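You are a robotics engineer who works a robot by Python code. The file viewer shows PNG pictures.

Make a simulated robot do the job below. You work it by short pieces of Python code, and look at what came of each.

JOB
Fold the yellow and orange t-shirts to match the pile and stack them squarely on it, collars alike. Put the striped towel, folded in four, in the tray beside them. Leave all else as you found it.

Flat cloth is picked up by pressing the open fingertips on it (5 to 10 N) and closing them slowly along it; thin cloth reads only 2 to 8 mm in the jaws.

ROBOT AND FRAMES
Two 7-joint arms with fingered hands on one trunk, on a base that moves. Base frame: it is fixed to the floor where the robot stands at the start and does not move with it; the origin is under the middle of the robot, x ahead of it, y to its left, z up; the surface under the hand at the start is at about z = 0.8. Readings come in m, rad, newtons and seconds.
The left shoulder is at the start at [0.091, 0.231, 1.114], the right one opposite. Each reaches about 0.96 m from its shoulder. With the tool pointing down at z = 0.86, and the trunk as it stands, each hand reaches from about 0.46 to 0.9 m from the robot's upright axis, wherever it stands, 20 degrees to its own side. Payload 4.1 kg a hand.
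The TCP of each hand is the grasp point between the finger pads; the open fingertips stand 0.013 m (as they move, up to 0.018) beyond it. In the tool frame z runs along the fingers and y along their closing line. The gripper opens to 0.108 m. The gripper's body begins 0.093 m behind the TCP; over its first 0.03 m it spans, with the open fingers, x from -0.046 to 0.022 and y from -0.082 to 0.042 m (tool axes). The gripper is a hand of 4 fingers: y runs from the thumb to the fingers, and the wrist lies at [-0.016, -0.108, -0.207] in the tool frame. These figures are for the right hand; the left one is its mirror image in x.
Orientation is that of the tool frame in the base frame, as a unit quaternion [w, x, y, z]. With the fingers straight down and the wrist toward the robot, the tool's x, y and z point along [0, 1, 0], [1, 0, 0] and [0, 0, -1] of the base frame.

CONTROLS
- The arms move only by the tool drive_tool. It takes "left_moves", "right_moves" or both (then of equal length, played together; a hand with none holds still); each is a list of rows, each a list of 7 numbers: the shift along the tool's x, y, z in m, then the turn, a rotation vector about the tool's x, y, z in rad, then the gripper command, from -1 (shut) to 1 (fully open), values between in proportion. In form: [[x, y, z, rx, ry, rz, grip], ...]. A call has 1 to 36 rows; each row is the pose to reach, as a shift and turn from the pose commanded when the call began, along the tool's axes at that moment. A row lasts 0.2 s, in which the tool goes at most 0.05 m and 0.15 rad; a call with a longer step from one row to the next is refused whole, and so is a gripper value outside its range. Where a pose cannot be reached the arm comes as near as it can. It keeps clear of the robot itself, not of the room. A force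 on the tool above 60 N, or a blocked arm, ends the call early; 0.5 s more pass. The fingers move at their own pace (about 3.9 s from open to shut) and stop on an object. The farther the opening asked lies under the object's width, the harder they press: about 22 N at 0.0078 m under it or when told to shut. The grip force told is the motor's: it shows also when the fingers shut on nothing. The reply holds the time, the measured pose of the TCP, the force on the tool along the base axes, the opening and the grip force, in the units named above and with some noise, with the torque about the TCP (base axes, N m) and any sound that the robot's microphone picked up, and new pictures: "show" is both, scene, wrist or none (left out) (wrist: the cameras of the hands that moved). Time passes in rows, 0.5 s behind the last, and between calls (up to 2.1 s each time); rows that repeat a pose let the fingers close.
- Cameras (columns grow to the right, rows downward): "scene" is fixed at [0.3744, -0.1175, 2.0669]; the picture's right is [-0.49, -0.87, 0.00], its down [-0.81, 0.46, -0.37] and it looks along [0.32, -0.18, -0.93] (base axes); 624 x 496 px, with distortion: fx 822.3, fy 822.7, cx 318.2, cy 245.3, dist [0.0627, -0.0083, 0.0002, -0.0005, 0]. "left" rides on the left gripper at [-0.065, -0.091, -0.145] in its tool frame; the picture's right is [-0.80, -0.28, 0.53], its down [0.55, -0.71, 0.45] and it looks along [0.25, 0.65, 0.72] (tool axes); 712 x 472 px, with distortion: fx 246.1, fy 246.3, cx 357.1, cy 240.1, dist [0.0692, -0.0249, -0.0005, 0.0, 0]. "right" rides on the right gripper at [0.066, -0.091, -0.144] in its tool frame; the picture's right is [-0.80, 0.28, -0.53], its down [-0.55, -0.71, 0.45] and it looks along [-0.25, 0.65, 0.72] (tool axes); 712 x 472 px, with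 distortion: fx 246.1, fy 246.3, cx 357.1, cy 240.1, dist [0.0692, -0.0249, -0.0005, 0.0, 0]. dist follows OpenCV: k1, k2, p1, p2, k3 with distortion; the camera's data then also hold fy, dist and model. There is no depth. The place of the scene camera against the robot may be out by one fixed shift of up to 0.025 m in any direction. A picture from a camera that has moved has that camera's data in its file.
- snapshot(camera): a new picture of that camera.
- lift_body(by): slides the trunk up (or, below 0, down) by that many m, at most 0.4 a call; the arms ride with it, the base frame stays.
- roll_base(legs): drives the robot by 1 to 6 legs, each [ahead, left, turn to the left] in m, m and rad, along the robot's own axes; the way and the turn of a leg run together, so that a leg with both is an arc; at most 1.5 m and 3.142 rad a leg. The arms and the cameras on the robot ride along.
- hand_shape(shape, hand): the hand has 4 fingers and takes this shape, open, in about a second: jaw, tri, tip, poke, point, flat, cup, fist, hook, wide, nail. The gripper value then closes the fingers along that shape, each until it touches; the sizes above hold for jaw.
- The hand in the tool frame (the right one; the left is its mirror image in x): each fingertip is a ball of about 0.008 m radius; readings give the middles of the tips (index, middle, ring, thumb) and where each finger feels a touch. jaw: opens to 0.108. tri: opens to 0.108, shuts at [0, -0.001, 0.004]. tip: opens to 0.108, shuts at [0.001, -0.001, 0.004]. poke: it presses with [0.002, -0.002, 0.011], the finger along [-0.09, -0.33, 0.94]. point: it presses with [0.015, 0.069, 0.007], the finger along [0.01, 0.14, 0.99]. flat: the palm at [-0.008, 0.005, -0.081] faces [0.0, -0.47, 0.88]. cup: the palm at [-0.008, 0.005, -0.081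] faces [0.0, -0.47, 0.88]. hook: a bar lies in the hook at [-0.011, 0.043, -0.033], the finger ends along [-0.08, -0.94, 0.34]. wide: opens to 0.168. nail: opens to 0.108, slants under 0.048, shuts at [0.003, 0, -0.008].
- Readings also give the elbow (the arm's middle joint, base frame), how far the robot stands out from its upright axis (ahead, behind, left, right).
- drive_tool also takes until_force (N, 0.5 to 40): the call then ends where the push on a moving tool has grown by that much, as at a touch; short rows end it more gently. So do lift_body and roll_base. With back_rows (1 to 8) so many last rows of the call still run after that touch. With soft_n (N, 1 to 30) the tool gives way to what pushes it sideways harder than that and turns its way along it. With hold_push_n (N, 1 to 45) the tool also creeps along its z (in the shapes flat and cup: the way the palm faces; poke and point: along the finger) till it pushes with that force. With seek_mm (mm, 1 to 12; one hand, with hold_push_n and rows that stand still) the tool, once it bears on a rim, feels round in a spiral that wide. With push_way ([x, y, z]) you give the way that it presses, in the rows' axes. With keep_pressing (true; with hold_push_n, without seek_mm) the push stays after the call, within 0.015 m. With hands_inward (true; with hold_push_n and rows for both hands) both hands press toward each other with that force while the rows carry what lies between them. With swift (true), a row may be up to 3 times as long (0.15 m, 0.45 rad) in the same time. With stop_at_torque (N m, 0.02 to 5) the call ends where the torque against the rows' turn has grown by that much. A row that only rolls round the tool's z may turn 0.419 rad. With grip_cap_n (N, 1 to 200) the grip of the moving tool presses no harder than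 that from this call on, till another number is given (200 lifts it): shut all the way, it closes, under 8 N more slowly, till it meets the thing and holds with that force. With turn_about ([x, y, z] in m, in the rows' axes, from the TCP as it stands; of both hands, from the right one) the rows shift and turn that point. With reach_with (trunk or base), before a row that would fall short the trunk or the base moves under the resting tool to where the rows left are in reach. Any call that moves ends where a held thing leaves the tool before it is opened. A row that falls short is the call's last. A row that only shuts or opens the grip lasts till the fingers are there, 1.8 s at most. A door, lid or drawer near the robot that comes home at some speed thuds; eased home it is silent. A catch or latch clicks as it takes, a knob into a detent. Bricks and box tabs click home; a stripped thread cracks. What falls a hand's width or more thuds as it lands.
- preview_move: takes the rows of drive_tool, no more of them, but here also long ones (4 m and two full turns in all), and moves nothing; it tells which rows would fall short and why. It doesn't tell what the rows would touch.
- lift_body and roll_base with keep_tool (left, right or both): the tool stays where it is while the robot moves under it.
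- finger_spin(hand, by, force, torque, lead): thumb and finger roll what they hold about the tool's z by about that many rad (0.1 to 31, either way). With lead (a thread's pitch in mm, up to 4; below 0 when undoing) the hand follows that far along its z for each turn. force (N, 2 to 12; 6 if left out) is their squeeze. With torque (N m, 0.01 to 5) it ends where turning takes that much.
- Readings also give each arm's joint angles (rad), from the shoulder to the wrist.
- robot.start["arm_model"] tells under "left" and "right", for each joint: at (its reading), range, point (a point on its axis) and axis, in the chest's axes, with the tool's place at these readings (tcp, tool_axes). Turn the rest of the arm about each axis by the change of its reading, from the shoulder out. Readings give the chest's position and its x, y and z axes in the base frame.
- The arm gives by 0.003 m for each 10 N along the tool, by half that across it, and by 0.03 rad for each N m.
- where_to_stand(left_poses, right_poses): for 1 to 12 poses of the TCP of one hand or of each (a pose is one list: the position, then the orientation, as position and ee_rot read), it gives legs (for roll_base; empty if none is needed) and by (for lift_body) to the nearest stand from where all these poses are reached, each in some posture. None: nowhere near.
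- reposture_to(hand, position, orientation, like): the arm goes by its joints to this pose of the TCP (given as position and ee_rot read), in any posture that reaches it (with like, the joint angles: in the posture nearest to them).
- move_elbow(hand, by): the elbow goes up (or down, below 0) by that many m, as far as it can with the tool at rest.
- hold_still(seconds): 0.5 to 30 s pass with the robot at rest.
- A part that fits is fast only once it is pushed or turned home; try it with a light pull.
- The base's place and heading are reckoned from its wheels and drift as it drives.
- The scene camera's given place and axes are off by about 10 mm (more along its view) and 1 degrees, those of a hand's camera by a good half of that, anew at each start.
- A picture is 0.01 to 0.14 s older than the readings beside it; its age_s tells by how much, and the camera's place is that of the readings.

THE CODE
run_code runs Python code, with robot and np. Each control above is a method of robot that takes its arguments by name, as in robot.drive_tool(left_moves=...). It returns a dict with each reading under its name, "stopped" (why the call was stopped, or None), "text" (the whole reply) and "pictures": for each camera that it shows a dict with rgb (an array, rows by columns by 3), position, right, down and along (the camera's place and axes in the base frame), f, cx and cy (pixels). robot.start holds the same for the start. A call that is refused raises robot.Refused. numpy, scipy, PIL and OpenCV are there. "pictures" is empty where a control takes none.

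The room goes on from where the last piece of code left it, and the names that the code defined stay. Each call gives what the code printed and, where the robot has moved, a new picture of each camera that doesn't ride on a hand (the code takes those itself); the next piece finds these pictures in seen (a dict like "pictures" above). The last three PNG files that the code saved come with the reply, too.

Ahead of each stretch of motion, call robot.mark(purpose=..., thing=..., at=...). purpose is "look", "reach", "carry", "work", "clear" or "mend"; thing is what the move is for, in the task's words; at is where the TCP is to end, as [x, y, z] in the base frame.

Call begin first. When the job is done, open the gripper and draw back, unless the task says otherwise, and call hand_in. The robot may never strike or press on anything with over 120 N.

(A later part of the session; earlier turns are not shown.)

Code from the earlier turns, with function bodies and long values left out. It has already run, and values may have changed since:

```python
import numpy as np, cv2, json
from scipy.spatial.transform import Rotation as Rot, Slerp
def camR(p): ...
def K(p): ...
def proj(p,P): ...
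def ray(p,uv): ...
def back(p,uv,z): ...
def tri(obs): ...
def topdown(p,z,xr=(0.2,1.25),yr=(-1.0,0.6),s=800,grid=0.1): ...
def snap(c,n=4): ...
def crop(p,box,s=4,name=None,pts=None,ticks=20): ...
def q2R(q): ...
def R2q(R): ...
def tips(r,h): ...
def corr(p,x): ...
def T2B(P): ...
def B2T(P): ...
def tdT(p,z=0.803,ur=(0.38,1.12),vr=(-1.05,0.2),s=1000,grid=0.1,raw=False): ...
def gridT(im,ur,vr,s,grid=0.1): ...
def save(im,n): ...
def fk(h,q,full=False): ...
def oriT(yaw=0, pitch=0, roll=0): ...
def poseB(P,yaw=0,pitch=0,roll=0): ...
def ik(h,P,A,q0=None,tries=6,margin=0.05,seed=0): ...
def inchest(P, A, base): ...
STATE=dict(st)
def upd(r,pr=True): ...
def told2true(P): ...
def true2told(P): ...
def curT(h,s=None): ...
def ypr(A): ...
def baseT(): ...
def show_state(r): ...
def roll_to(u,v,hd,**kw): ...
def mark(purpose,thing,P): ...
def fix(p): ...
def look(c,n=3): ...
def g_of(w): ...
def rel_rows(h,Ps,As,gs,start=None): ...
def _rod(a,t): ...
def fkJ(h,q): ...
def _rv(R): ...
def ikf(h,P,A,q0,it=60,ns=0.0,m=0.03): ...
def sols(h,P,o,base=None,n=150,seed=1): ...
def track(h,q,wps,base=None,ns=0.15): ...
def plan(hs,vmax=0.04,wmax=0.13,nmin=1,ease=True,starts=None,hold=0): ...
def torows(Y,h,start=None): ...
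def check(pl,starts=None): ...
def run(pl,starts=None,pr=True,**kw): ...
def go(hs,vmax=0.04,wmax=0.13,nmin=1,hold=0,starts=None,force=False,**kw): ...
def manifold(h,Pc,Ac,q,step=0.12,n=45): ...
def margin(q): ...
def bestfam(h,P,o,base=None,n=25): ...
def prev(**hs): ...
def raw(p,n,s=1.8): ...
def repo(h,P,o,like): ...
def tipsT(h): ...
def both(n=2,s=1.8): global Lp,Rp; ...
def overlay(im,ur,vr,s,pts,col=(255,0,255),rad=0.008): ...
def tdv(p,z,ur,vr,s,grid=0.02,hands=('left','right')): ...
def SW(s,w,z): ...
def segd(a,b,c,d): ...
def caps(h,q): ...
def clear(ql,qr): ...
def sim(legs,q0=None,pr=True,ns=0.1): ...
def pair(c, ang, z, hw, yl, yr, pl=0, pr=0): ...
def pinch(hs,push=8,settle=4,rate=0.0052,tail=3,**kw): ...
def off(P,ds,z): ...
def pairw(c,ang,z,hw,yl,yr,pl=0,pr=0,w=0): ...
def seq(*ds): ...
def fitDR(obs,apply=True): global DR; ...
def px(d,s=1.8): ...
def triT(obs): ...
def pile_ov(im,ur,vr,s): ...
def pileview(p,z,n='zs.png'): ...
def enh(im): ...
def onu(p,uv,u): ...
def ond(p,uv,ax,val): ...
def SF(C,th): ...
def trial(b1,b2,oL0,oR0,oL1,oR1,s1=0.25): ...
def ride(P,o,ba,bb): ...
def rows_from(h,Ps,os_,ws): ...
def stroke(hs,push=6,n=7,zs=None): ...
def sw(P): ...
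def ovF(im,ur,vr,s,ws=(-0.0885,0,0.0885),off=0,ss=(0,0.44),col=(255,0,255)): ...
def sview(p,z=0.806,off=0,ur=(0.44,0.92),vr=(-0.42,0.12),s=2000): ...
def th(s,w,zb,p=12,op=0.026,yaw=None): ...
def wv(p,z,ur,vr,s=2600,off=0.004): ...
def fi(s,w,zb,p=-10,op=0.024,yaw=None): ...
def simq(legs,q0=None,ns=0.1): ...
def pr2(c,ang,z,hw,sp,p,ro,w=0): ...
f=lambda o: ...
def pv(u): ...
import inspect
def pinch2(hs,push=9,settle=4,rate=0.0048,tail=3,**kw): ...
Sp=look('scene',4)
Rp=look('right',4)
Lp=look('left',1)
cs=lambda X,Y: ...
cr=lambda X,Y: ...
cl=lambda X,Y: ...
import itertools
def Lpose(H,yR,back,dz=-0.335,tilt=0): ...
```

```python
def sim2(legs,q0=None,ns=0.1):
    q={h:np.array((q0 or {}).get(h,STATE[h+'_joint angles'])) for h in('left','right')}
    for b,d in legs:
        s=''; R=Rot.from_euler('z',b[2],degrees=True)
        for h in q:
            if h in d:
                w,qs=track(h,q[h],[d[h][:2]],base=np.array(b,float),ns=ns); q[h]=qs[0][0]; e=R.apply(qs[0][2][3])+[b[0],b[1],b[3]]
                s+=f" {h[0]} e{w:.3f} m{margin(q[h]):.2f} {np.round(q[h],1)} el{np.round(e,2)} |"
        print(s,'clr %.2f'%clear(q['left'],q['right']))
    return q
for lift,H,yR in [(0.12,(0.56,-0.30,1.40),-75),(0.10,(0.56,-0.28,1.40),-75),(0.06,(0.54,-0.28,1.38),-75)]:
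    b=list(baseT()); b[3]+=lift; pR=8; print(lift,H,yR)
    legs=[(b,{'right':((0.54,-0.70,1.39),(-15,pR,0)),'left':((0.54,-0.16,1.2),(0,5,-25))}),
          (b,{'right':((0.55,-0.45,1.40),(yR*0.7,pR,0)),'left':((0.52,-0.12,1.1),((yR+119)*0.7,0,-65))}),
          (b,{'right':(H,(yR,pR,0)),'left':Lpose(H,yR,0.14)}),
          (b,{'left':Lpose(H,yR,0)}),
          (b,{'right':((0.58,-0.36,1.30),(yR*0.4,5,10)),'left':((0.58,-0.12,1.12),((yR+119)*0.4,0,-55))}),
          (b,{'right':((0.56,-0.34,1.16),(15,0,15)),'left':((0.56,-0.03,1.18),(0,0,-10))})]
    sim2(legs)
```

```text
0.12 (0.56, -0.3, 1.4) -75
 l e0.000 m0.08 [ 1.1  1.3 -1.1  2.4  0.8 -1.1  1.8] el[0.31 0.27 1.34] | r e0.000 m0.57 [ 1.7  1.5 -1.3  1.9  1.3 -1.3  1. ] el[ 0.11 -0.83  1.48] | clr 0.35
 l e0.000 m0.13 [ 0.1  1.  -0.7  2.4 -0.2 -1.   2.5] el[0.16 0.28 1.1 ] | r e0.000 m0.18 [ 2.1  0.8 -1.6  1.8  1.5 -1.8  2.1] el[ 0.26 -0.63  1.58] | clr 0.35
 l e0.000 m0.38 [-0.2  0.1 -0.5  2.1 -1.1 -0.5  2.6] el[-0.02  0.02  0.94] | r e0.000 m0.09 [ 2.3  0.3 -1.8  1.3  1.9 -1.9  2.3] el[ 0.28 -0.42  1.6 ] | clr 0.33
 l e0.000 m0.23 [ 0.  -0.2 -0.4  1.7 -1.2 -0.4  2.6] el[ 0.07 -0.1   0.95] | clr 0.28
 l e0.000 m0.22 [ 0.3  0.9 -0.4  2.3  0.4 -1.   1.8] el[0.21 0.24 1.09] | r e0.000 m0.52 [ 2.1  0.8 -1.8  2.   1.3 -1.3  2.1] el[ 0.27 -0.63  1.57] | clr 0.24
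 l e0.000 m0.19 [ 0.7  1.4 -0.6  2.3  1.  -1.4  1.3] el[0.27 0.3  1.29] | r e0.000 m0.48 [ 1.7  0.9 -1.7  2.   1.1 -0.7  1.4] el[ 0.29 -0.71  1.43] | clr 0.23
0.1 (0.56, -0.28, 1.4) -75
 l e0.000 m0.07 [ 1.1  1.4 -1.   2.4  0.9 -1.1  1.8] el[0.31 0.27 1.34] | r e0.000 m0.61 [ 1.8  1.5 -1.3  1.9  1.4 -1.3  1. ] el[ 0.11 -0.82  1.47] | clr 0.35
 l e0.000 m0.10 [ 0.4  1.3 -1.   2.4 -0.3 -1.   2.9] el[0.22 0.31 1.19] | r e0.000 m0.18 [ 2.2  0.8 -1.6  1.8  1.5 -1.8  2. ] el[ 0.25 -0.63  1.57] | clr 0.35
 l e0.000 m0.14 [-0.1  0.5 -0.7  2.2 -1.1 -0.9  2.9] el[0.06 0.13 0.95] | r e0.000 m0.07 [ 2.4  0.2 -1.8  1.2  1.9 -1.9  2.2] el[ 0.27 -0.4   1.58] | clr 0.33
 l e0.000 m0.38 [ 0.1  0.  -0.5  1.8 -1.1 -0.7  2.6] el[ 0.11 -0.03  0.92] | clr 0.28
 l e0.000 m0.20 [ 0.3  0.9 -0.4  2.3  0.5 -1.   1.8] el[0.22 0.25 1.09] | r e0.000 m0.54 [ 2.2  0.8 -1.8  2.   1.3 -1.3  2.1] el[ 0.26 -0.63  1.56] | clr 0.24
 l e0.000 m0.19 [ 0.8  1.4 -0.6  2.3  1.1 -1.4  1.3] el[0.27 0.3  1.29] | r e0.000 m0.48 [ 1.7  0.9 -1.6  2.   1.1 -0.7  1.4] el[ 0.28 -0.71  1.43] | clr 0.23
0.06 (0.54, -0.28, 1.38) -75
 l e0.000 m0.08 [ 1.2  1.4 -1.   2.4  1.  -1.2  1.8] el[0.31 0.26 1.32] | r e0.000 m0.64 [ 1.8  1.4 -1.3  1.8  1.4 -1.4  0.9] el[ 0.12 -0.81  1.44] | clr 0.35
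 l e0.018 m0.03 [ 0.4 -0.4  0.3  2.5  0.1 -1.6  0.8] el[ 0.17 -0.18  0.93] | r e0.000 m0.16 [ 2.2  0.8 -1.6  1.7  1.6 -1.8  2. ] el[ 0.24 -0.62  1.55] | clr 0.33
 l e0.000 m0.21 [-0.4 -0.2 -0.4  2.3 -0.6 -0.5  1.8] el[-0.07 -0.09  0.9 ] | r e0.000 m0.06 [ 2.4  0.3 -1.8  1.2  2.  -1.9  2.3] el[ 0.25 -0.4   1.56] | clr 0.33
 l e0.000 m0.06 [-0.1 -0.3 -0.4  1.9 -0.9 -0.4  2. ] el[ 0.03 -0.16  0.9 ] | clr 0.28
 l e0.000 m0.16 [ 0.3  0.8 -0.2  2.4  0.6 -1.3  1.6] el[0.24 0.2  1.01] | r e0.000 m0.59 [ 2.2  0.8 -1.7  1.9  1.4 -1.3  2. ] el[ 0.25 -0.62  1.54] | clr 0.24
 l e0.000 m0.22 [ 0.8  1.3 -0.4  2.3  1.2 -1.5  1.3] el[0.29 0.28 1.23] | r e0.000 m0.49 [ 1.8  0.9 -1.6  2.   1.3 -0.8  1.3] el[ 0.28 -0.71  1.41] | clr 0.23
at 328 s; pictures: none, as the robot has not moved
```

```python
for H,yR in [((0.58,-0.30,1.40),-70),((0.60,-0.32,1.39),-65),((0.58,-0.26,1.39),-65)]:
    b=list(baseT()); b[3]+=0.16; pR=8; print(H,yR)
    legs=[(b,{'right':((0.55,-0.60,1.42),(yR*0.35,pR,0)),'left':((0.57,-0.17,1.2),(5,5,-30))}),
          (b,{'right':((0.56,-0.45,1.42),(yR*0.7,pR,0)),'left':((0.54,-0.15,1.1),((yR+119)*0.7,0,-65))}),
          (b,{'right':(H,(yR,pR,0)),'left':Lpose(H,yR,0.14)}),
          (b,{'left':Lpose(H,yR,0)}),
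          (b,{'right':((0.58,-0.36,1.32),(yR*0.4,5,10)),'left':((0.58,-0.12,1.14),((yR+119)*0.4,0,-55))}),
          (b,{'right':((0.58,-0.34,1.20),(15,0,15)),'left':((0.58,-0.03,1.22),(0,0,-10))})]
    sim2(legs)
P=curT('right')[0]
mark('carry','striped towel',P+[0,0,0.16])
r=upd(robot.lift_body(by=0.16))
```

```text
(0.58, -0.3, 1.4) -70
 l e0.000 m0.17 [ 1.   1.3 -1.1  2.3  0.6 -1.1  1.9] el[0.32 0.26 1.34] | r e0.000 m0.48 [ 1.8  1.3 -1.3  2.   1.2 -1.5  1.4] el[ 0.18 -0.79  1.54] | clr 0.35
 l e0.000 m0.25 [ 0.2  0.8 -0.7  2.3 -0.3 -1.   2.4] el[0.17 0.22 1.09] | r e0.000 m0.21 [ 2.1  0.8 -1.5  1.9  1.4 -1.8  2. ] el[ 0.27 -0.64  1.6 ] | clr 0.35
 l e0.000 m0.10 [-0.2  0.  -0.5  1.9 -1.4 -0.5  2.9] el[-0.02 -0.01  0.98] | r e0.000 m0.15 [ 2.3  0.3 -1.7  1.3  1.8 -1.9  2.3] el[ 0.3  -0.44  1.62] | clr 0.33
 l e0.000 m0.05 [ 0.1 -0.1 -0.4  1.6 -1.5 -0.5  2.9] el[ 0.1  -0.08  0.98] | clr 0.28
 l e0.000 m0.24 [ 0.2  0.9 -0.4  2.3  0.4 -1.   1.8] el[0.2  0.23 1.11] | r e0.000 m0.49 [ 2.1  0.8 -1.8  2.   1.2 -1.3  2.1] el[ 0.28 -0.64  1.59] | clr 0.24
 l e0.000 m0.25 [ 0.8  1.3 -0.6  2.3  1.  -1.4  1.3] el[0.28 0.29 1.33] | r e0.000 m0.55 [ 1.7  0.9 -1.6  2.   1.1 -0.7  1.4] el[ 0.3  -0.71  1.47] | clr 0.23
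(0.6, -0.32, 1.39) -65
 l e0.000 m0.17 [ 1.   1.3 -1.1  2.3  0.6 -1.1  1.9] el[0.32 0.26 1.34] | r e0.000 m0.48 [ 1.8  1.3 -1.3  2.   1.2 -1.5  1.4] el[ 0.17 -0.79  1.53] | clr 0.35
 l e0.000 m0.25 [ 0.2  0.8 -0.7  2.3 -0.4 -1.1  2.5] el[0.17 0.21 1.08] | r e0.000 m0.23 [ 2.1  0.9 -1.5  1.9  1.4 -1.8  2. ] el[ 0.27 -0.65  1.6 ] | clr 0.35
 l e0.002 m0.03 [-0.2 -0.1 -0.5  1.8 -1.6 -0.6  3. ] el[-0.01 -0.05  0.98] | r e0.000 m0.19 [ 2.2  0.4 -1.7  1.4  1.7 -1.8  2.2] el[ 0.31 -0.47  1.61] | clr 0.33
 l e0.039 m0.03 [ 0.1 -0.3 -0.2  1.4 -1.7 -0.5  3. ] el[ 0.08 -0.15  1.  ] | clr 0.29
 l e0.000 m0.23 [ 0.2  0.7 -0.3  2.3  0.3 -1.1  1.6] el[0.19 0.19 1.07] | r e0.000 m0.49 [ 2.   0.8 -1.7  2.   1.2 -1.3  2.1] el[ 0.28 -0.65  1.58] | clr 0.24
 l e0.000 m0.26 [ 0.7  1.2 -0.5  2.3  1.  -1.5  1.2] el[0.28 0.28 1.29] | r e0.000 m0.55 [ 1.7  0.9 -1.6  2.   1.1 -0.7  1.4] el[ 0.3  -0.71  1.47] | clr 0.23
(0.58, -0.26, 1.39) -65
 l e0.000 m0.17 [ 1.   1.3 -1.1  2.3  0.6 -1.1  1.9] el[0.32 0.26 1.34] | r e0.000 m0.48 [ 1.8  1.3 -1.3  2.   1.2 -1.5  1.4] el[ 0.17 -0.79  1.53] | clr 0.35
 l e0.000 m0.25 [ 0.2  0.8 -0.7  2.3 -0.4 -1.1  2.5] el[0.17 0.21 1.08] | r e0.000 m0.23 [ 2.1  0.9 -1.5  1.9  1.4 -1.8  2. ] el[ 0.27 -0.65  1.6 ] | clr 0.35
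 l e0.002 m0.03 [-0.3 -0.1 -0.3  1.9 -1.6 -0.4  3. ] el[-0.06 -0.04  0.99] | r e0.000 m0.18 [ 2.3  0.3 -1.7  1.3  1.8 -1.8  2.3] el[ 0.3  -0.41  1.61] | clr 0.33
 l e0.002 m0.03 [ 0.  -0.2 -0.3  1.6 -1.6 -0.5  3. ] el[ 0.07 -0.1   0.98] | clr 0.27
 l e0.000 m0.23 [ 0.2  0.8 -0.4  2.3  0.3 -1.1  1.8] el[0.19 0.21 1.09] | r e0.000 m0.49 [ 2.1  0.8 -1.8  2.   1.2 -1.2  2.1] el[ 0.28 -0.64  1.59] | clr 0.24
 l e0.000 m0.26 [ 0.7  1.3 -0.5  2.3  1.  -1.4  1.3] el[0.28 0.29 1.32] | r e0.000 m0.55 [ 1.7  0.9 -1.7  2.   1.1 -0.7  1.4] el[ 0.3  -0.7   1.47] | clr 0.23
t 330.6 stopped: None | base [-0.06  -0.247 -9.252  1.359]
 left  P [ 0.5207 -0.2604  1.3187] ypr [-13.    8.1   0.2] F [-0.4  0.4 -0.3] w 0.0373 gf 0.1 q [ 1.57  0.99 -1.14  2.38  1.05 -1.64  1.64] elb [0.41 0.13 1.46]
 right P [ 0.5373 -0.7654  1.4251] ypr [-5.9  7.7 -0.1] F [-0.1 -1.8  1.6] w 0.0013 gf 21.9 q [ 1.69  1.59 -1.29  1.84  1.51 -1.13  0.66] elb [ 0.08 -0.84  1.51]
at 331 s; pictures: scene
```

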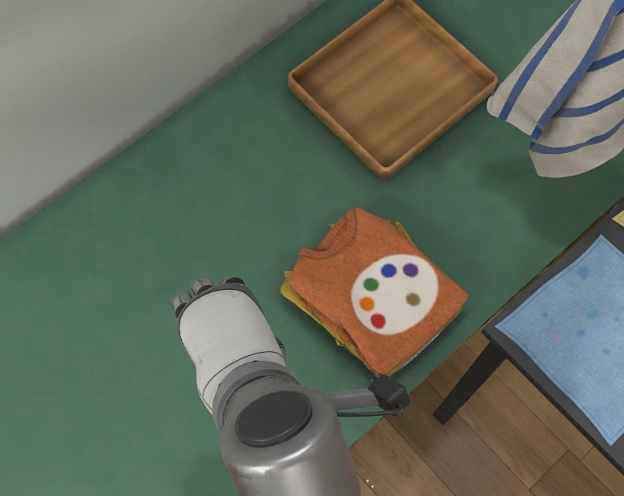

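```python
def Lpose(H,yR,back,dz=-0.335,tilt=0,side=0):
    psi=yR+29; o=(psi+90,0,-90+tilt); A=oriT(*o)
    d=np.array([np.cos(np.radians(psi)),np.sin(np.radians(psi)),0])
    return (np.array(H)+[0,0,dz]+d*0.02-A[:,2]*back+A[:,1]*side,o)
b=list(baseT()); pR=8
for H,yR,tl in [((0.57,-0.29,1.40),-76,12),((0.57,-0.29,1.40),-72,18)]:
    legs=[(b,{'right':((0.545,-0.62,1.425),(-25,pR,0)),'left':((0.56,-0.19,1.26),(0,5,-22))}),
          (b,{'right':((0.555,-0.45,1.42),(-52,pR,0)),'left':((0.54,-0.16,1.17),(22,2,-52))}),
          (b,{'right':(H,(yR,pR,0)),'left':Lpose(H,yR,0.15,tilt=tl)}),
          (b,{'left':Lpose(H,yR,0,tilt=tl)})]
    sim2(legs)
H=(0.57,-0.29,1.40); yR=-75; tl=14
Lq=Lpose(H,yR,0.15,tilt=tl,side=0.02); print(Lq)
pl=plan({'right':[((0.545,-0.62,1.425),(-25,pR,0),0),((0.555,-0.45,1.42),(-52,pR,0),0),(H,(yR,pR,0),0)],
         'left':[((0.545,-0.19,1.26),(3,5,-25),0.04),((0.525,-0.16,1.17),(25,2,-55),0.04),(Lq[0],Lq[1],0.036)]},vmax=0.03,wmax=0.11,hold=2)
check(pl)
```

```text
l e0.000 m0.15 [ 1.2  1.2 -1.1  2.4  0.9 -1.2  1.8] el[0.35 0.23 1.39] | r e0.000 m0.49 [ 1.8  1.3 -1.3  2.   1.3 -1.5  1.4] el[ 0.16 -0.8   1.54] | clr 0.31
 l e0.000 m0.09 [ 0.5  1.2 -0.9  2.4  0.1 -1.1  2.4] el[0.26 0.28 1.23] | r e0.000 m0.20 [ 2.1  0.8 -1.6  1.9  1.5 -1.8  2.1] el[ 0.26 -0.64  1.61] | clr 0.27
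 l e0.000 m0.31 [-0.   0.5 -0.7  2.2 -0.8 -1.   2.6] el[0.08 0.13 1.01] | r e0.000 m0.13 [ 2.3  0.3 -1.8  1.3  1.9 -1.9  2.4] el[ 0.29 -0.41  1.62] | clr 0.30
 l e0.000 m0.49 [ 0.1  0.1 -0.6  1.8 -0.9 -0.8  2.5] el[ 0.13 -0.02  0.98] | clr 0.24
 l e0.000 m0.15 [ 1.2  1.2 -1.1  2.4  0.9 -1.2  1.8] el[0.35 0.23 1.39] | r e0.000 m0.49 [ 1.8  1.3 -1.3  2.   1.3 -1.5  1.4] el[ 0.16 -0.8   1.54] | clr 0.31
 l e0.000 m0.09 [ 0.5  1.2 -0.9  2.4  0.1 -1.1  2.4] el[0.26 0.28 1.23] | r e0.000 m0.20 [ 2.1  0.8 -1.6  1.9  1.5 -1.8  2.1] el[ 0.26 -0.64  1.61] | clr 0.27
 l e0.000 m0.23 [ 0.1  0.5 -0.9  2.3 -0.8 -1.3  2.5] el[0.13 0.12 1.01] | r e0.000 m0.16 [ 2.3  0.3 -1.8  1.3  1.9 -1.8  2.3] el[ 0.29 -0.42  1.62] | clr 0.27
 l e0.000 m0.54 [ 0.2  0.1 -0.7  1.8 -0.8 -1.   2.4] el[ 0.16 -0.01  0.99] | clr 0.23
(array([ 0.4972, -0.1858,  1.1013]), (44, 0, -76))
preview 20 rows: ['every row is in reach']
at 331 s; pictures: scene
```

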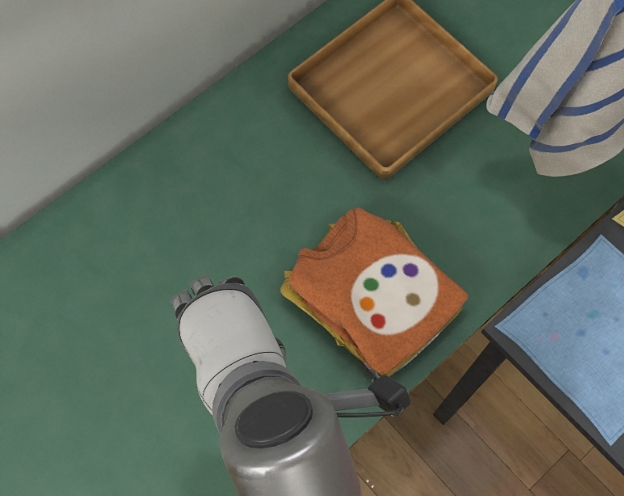

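```python
Lq=Lpose(H,yR,0.17,tilt=tl,side=0.025); print(Lq)
pl=plan({'right':[((0.545,-0.62,1.425),(-25,pR,0),0),((0.555,-0.45,1.42),(-52,pR,0),0),(H,(yR,pR,0),0)],
         'left':[((0.54,-0.185,1.26),(3,5,-25),0.04),((0.52,-0.15,1.17),(25,2,-55),0.04),(Lq[0],Lq[1],0.036)]},vmax=0.027,wmax=0.11,hold=3)
mark('carry','striped towel',H)
if check(pl): r=run(pl)
both(2)
```

```text
(array([ 0.4873, -0.1684,  1.1061]), (44, 0, -76))
preview 23 rows: ['every row is in reach']
t 337.3 stopped: None | base [-0.06  -0.247 -9.137  1.359]
 left  P [ 0.4861 -0.1687  1.1058] ypr [ 43.9  -0.3 -75.9] F [-1.9 -0.8 -1.5] w 0.0353 gf 0.1 q [ 0.26  0.86 -1.12  2.31 -0.79 -1.33  2.94] elb [0.19 0.23 1.1 ]
 right P [ 0.5695 -0.2896  1.4004] ypr [-74.9   7.8  -0. ] F [-0.5 -0.5  1.6] w 0.0 gf 21.4 q [ 2.39  0.27 -1.89  1.34  2.   -1.79  2.36] elb [ 0.27 -0.4   1.64]
  > left_mean force: [-1.81, -0.57, -1.22]
  > right_mean force: [-0.7, -0.23, 1.47]
  > left joints allow a turn about the tool's z of: [5.411, -1.396]
  > right joints allow a turn about the tool's z of: [0.0, -3.665]
at 338 s; pictures: scene, zl.png, zr.png
```

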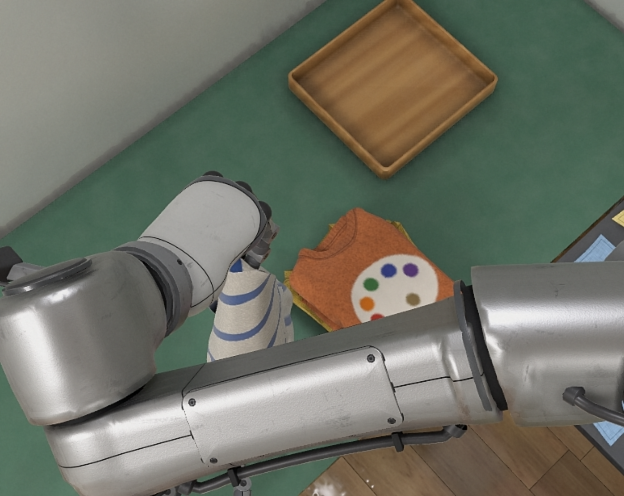

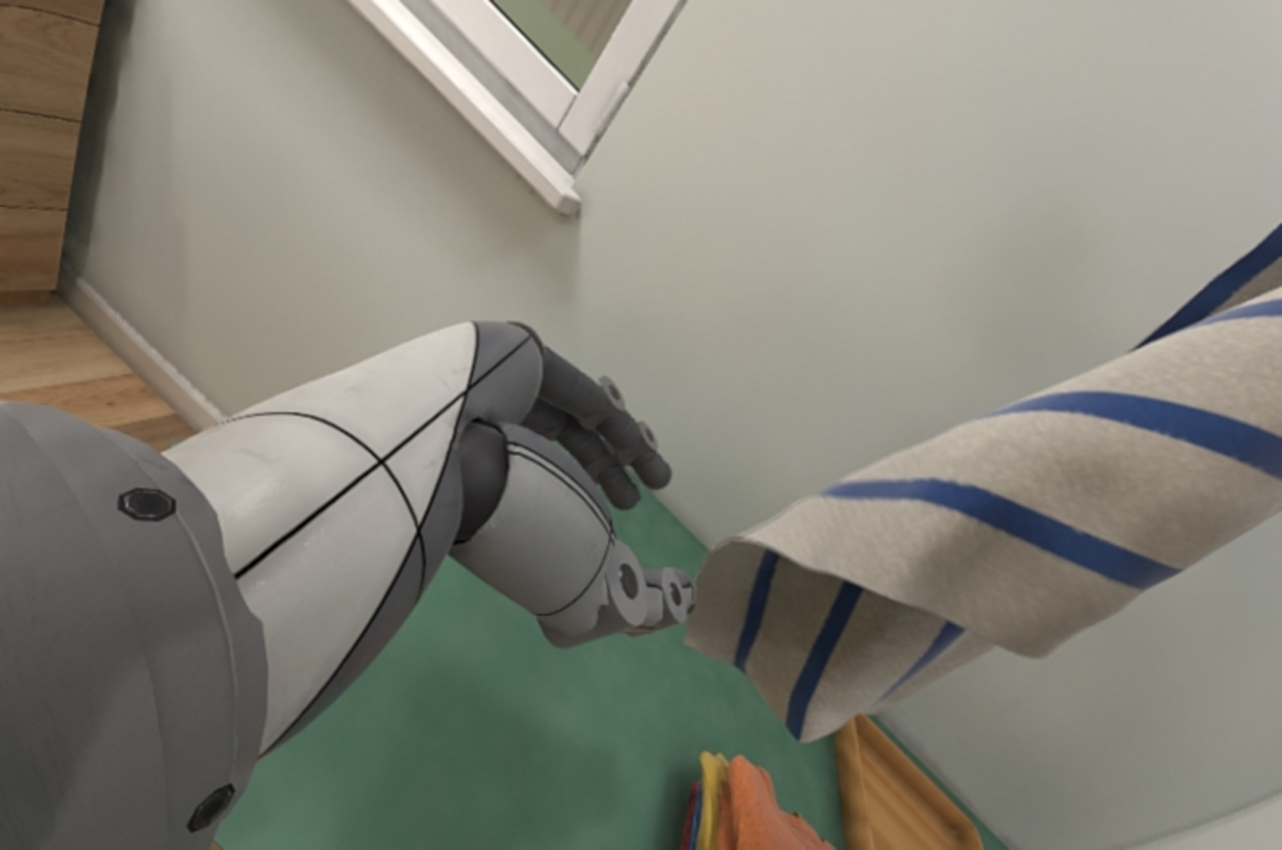

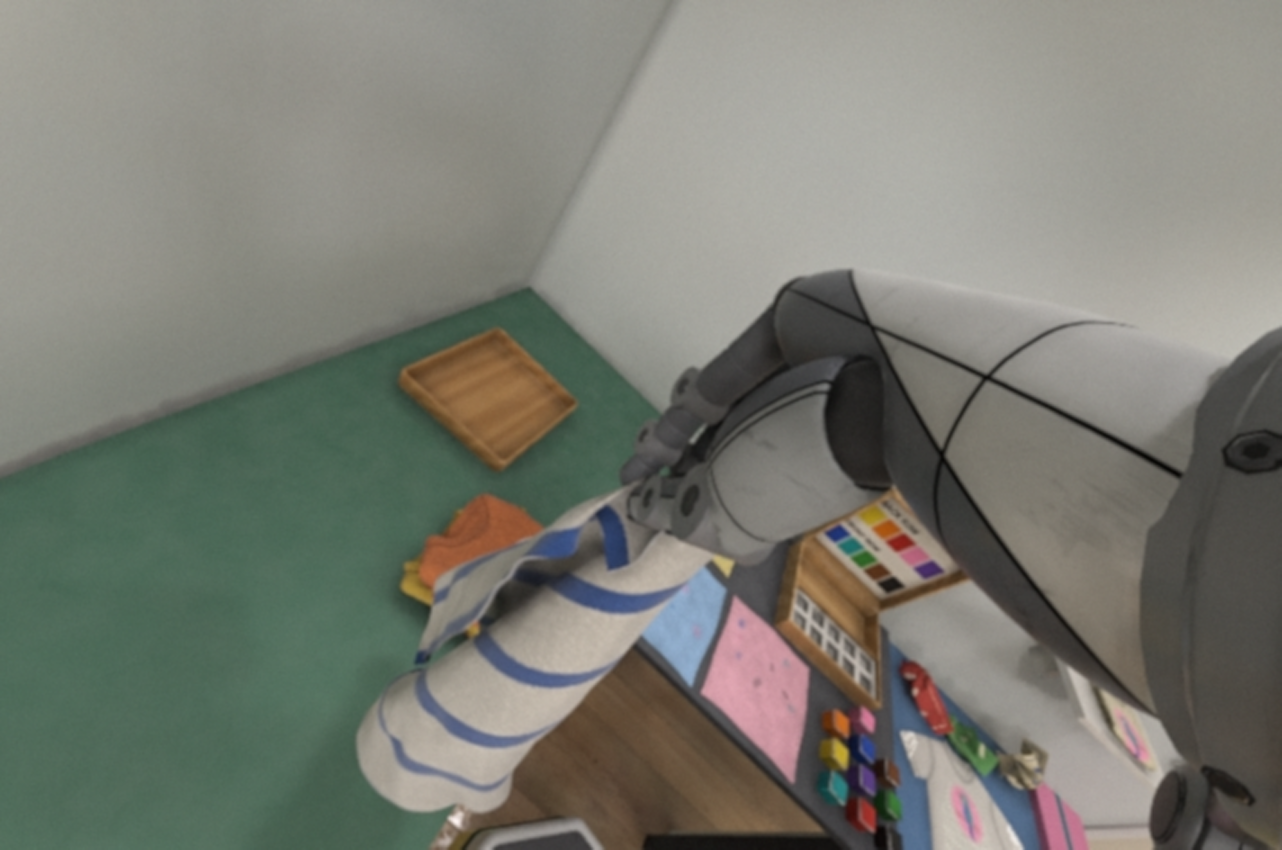

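```python
Lp=look('left',3); Rp=look('right',3)
a=crop(Lp,(360,110,712,430),3.4); b_=crop(Rp,(185,255,405,470),5)
cl=lambda X,Y:(X/1.8-.5,Y/1.8-.5)
cols=[(255,0,0),(0,255,0),(0,255,255),(255,0,255),(255,255,0),(255,128,0),(255,255,255),(0,128,255)]
ptsL={'c1':(1040,657),'r1':(985,640),'r2':(850,582),'r3':(740,540),'D':(686,642),'e':(800,742),'edge':(1140,345),'edge2':(1275,230)}
for (n,xy),c in zip(ptsL.items(),cols):
    uv=cl(*xy); d=ray(Lp,np.array([uv]))[0]
    cv2.circle(a,(int((uv[0]-360+.5)*3.4),int((uv[1]-110+.5)*3.4)),6,c,2)
    ts=np.arange(0.10,0.45,0.01); X=Lp['position']+ts[:,None]*d/np.linalg.norm(d); q=proj(Rp,X)
    for t,p in zip(ts,q):
        P=(int((p[0]-185+.5)*5),int((p[1]-255+.5)*5)); cv2.circle(b_,P,2,c,-1)
        if round(t*100)%5==0: cv2.putText(b_,'%d'%round(t*100),(P[0]+3,P[1]),0,0.4,c,1)
    print(n,[np.round(B2T(Lp['position']+t*d/np.linalg.norm(d)),3) for t in (0.15,0.2,0.25,0.3)])
save(a,'a.png'); save(b_,'b.png'); print(B2T(Lp['position']),B2T(Rp['position'])); print(tipsT('left'))
```

```text
c1 [array([ 0.439, -0.238,  1.187]), array([ 0.475, -0.272,  1.181]), array([ 0.511, -0.306,  1.174]), array([ 0.547, -0.34 ,  1.168])]
r1 [array([ 0.443, -0.232,  1.18 ]), array([ 0.48 , -0.265,  1.171]), array([ 0.518, -0.297,  1.162]), array([ 0.555, -0.329,  1.154])]
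r2 [array([ 0.454, -0.21 ,  1.162]), array([ 0.495, -0.234,  1.147]), array([ 0.536, -0.259,  1.133]), array([ 0.577, -0.283,  1.118])]
r3 [array([ 0.459, -0.183,  1.144]), array([ 0.502, -0.199,  1.123]), array([ 0.545, -0.214,  1.103]), array([ 0.587, -0.23 ,  1.082])]
D [array([ 0.439, -0.19 ,  1.117]), array([ 0.475, -0.209,  1.087]), array([ 0.51 , -0.227,  1.058]), array([ 0.546, -0.245,  1.028])]
e [array([ 0.427, -0.223,  1.131]), array([ 0.459, -0.252,  1.105]), array([ 0.491, -0.281,  1.08 ]), array([ 0.523, -0.31 ,  1.055])]
edge [array([ 0.461, -0.2  ,  1.246]), array([ 0.504, -0.222,  1.259]), array([ 0.547, -0.243,  1.272]), array([ 0.591, -0.264,  1.285])]
edge2 [array([ 0.454, -0.193,  1.27 ]), array([ 0.495, -0.212,  1.291]), array([ 0.537, -0.231,  1.312]), array([ 0.578, -0.25 ,  1.334])]
[ 0.331  -0.1362  1.2065] [ 0.6016 -0.1616  1.5266]
[[ 0.5098 -0.1545  1.1131]
 [ 0.5055 -0.1519  1.095 ]
 [ 0.4998 -0.1461  1.0774]
 [ 0.4686 -0.1888  1.1027]]
at 340 s; pictures: a.png, b.png
```

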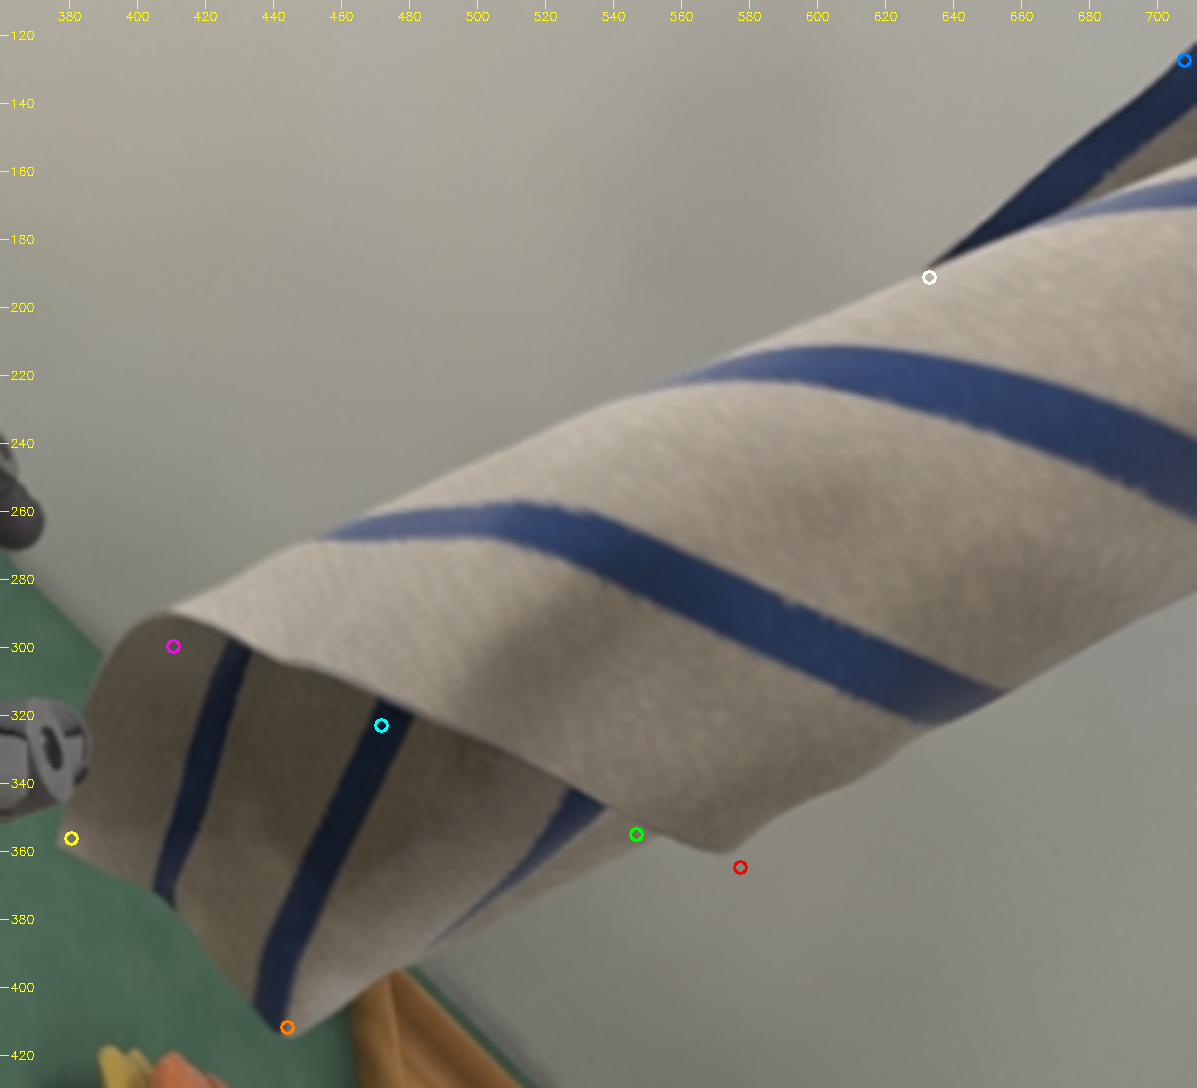

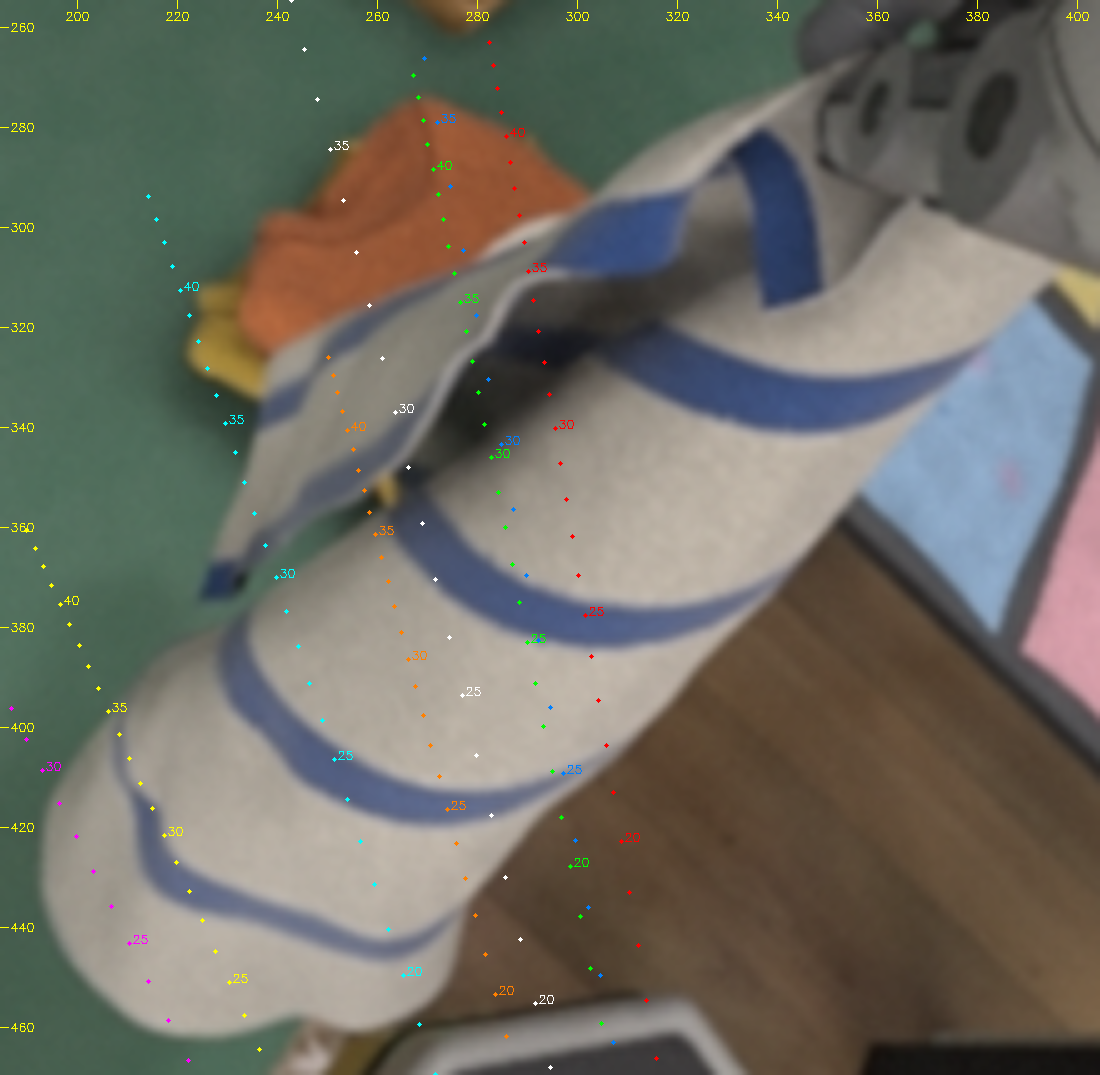

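```python
print('B',ond(Rp,(226,373.5),2,1.06),'s2',ond(Rp,(236.5,338),2,1.068),'knee',ond(Rp,(238,326),2,1.072))
b=list(baseT())
sim2([(b,{'left':((0.56,-0.15,1.085),(15,0,-84))}),(b,{'left':((0.635,-0.205,1.075),(-15,0,-88))}),(b,{'left':((0.61,-0.31,1.075),(-10,0,-88))})])
pl=plan({'left':[((0.56,-0.148,1.085),(16,0,-83),0.045),((0.635,-0.20,1.075),(-15,0,-88),0.055)]},vmax=0.03,hold=2)
mark('reach','striped towel',(0.61,-0.31,1.08))
if check(pl): r=run(pl)
both(2)
```

```text
B [ 0.586  -0.2856  1.06  ] s2 [ 0.613  -0.3276  1.068 ] knee [ 0.6254 -0.3408  1.072 ]
 l e0.000 m0.32 [ 0.1  0.7 -0.5  1.9 -0.5 -0.1  2.7] el[0.13 0.22 1.07] | clr 0.32
 l e0.000 m0.53 [ 0.6  0.8 -1.   1.3  0.   0.6  2.5] el[0.3  0.18 1.15] | clr 0.32
 l e0.000 m0.73 [ 0.5  0.7 -0.9  1.5  0.1  0.2  2.3] el[0.29 0.14 1.11] | clr 0.25
preview 12 rows: ['every row is in reach']
t 343.1 stopped: None | base [-0.06  -0.247 -9.252  1.36 ]
 left  P [ 0.636  -0.1994  1.076 ] ypr [-14.8   0.2 -88.3] F [-1.7  1.3 -2. ] w 0.0545 gf 0.1 q [ 0.47  0.73 -0.7   1.29 -0.36  0.63  2.72] elb [0.27 0.17 1.11]
 right P [ 0.5696 -0.2892  1.4007] ypr [-75.    7.9   0. ] F [-0.3  0.6 -0.1] w 0.0 gf 22.1 q [ 2.39  0.28 -1.89  1.34  2.   -1.79  2.36] elb [ 0.27 -0.41  1.64]
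  > left_mean force: [-1.82, 0.89, -2.02]
  > right_mean force: [-0.14, -0.18, 0.71]
  > left joints allow a turn about the tool's z of: [1.222, -0.873]
at 343 s; pictures: scene, zl.png, zr.png
```

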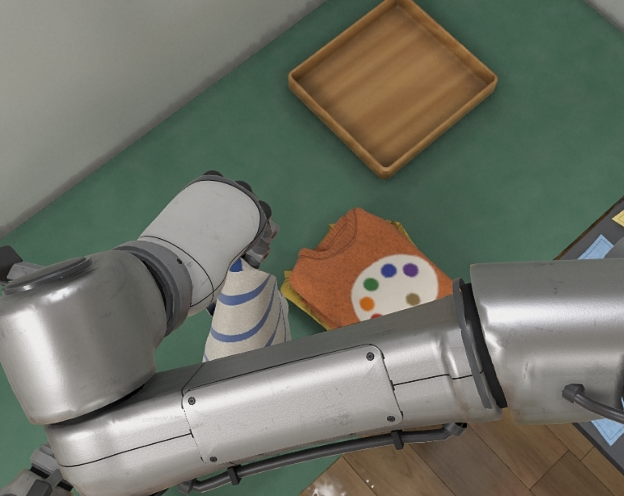

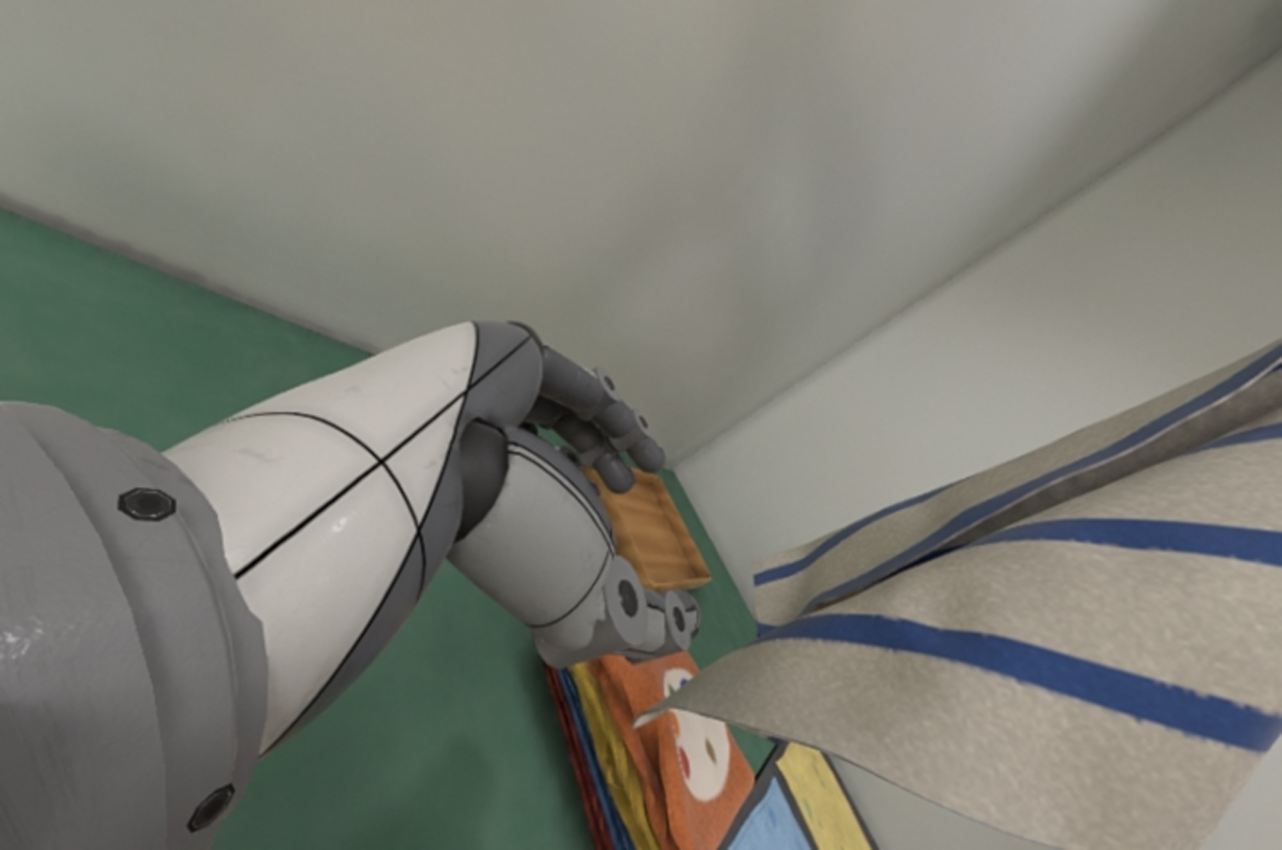

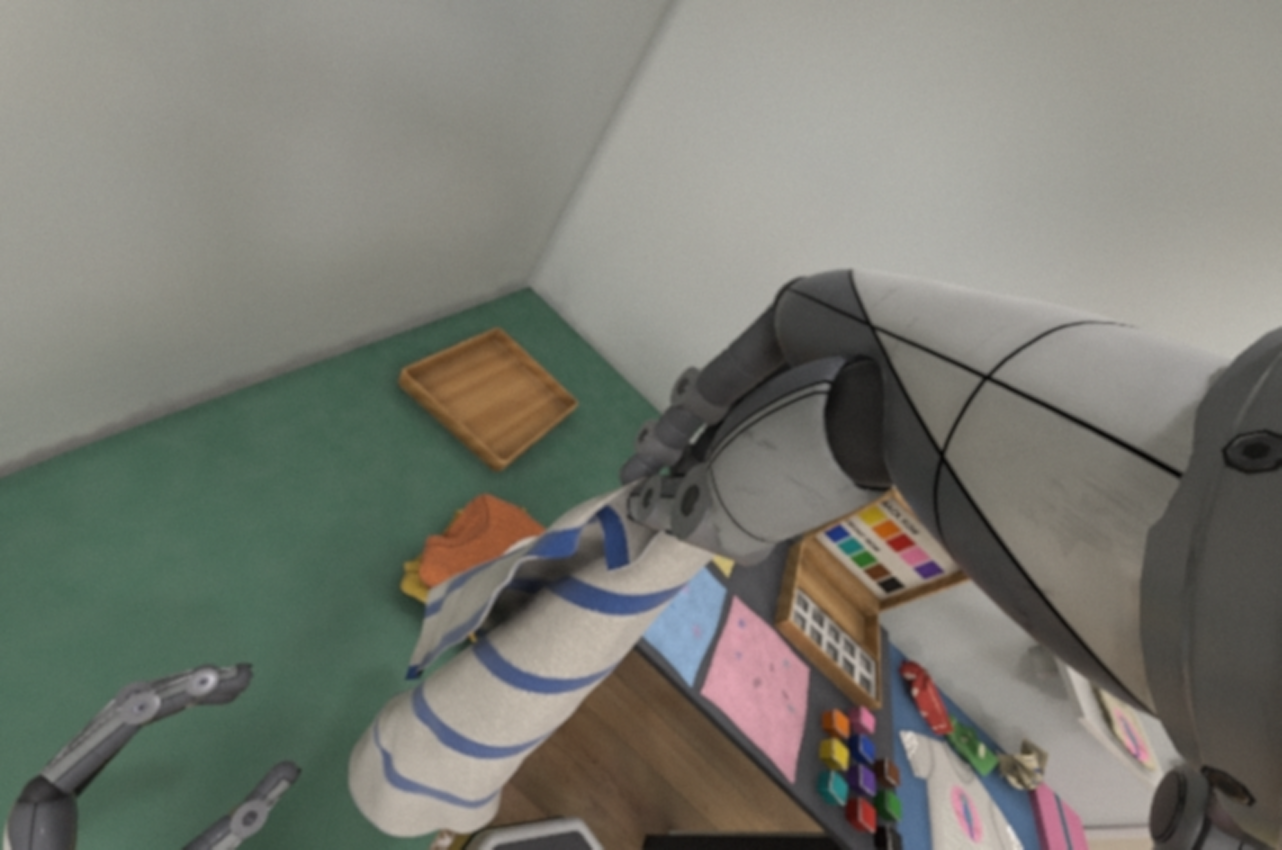

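```python
ps=[(look('left',1),look('right',1)) for i in range(5)]
save(np.vstack([np.hstack([crop(l,(340,290,480,410),2.2) for l,r_ in ps[:4]]),np.hstack([crop(r_,(170,310,310,470),2.2) for l,r_ in ps[:4]])]),'a.png')
Lp,Rp=ps[-1]; crop(Lp,(340,260,520,420),6,'b.png'); crop(Rp,(120,300,300,470),6,'c.png')
```

```text
at 344 s; pictures: a.png, b.png, c.png
```

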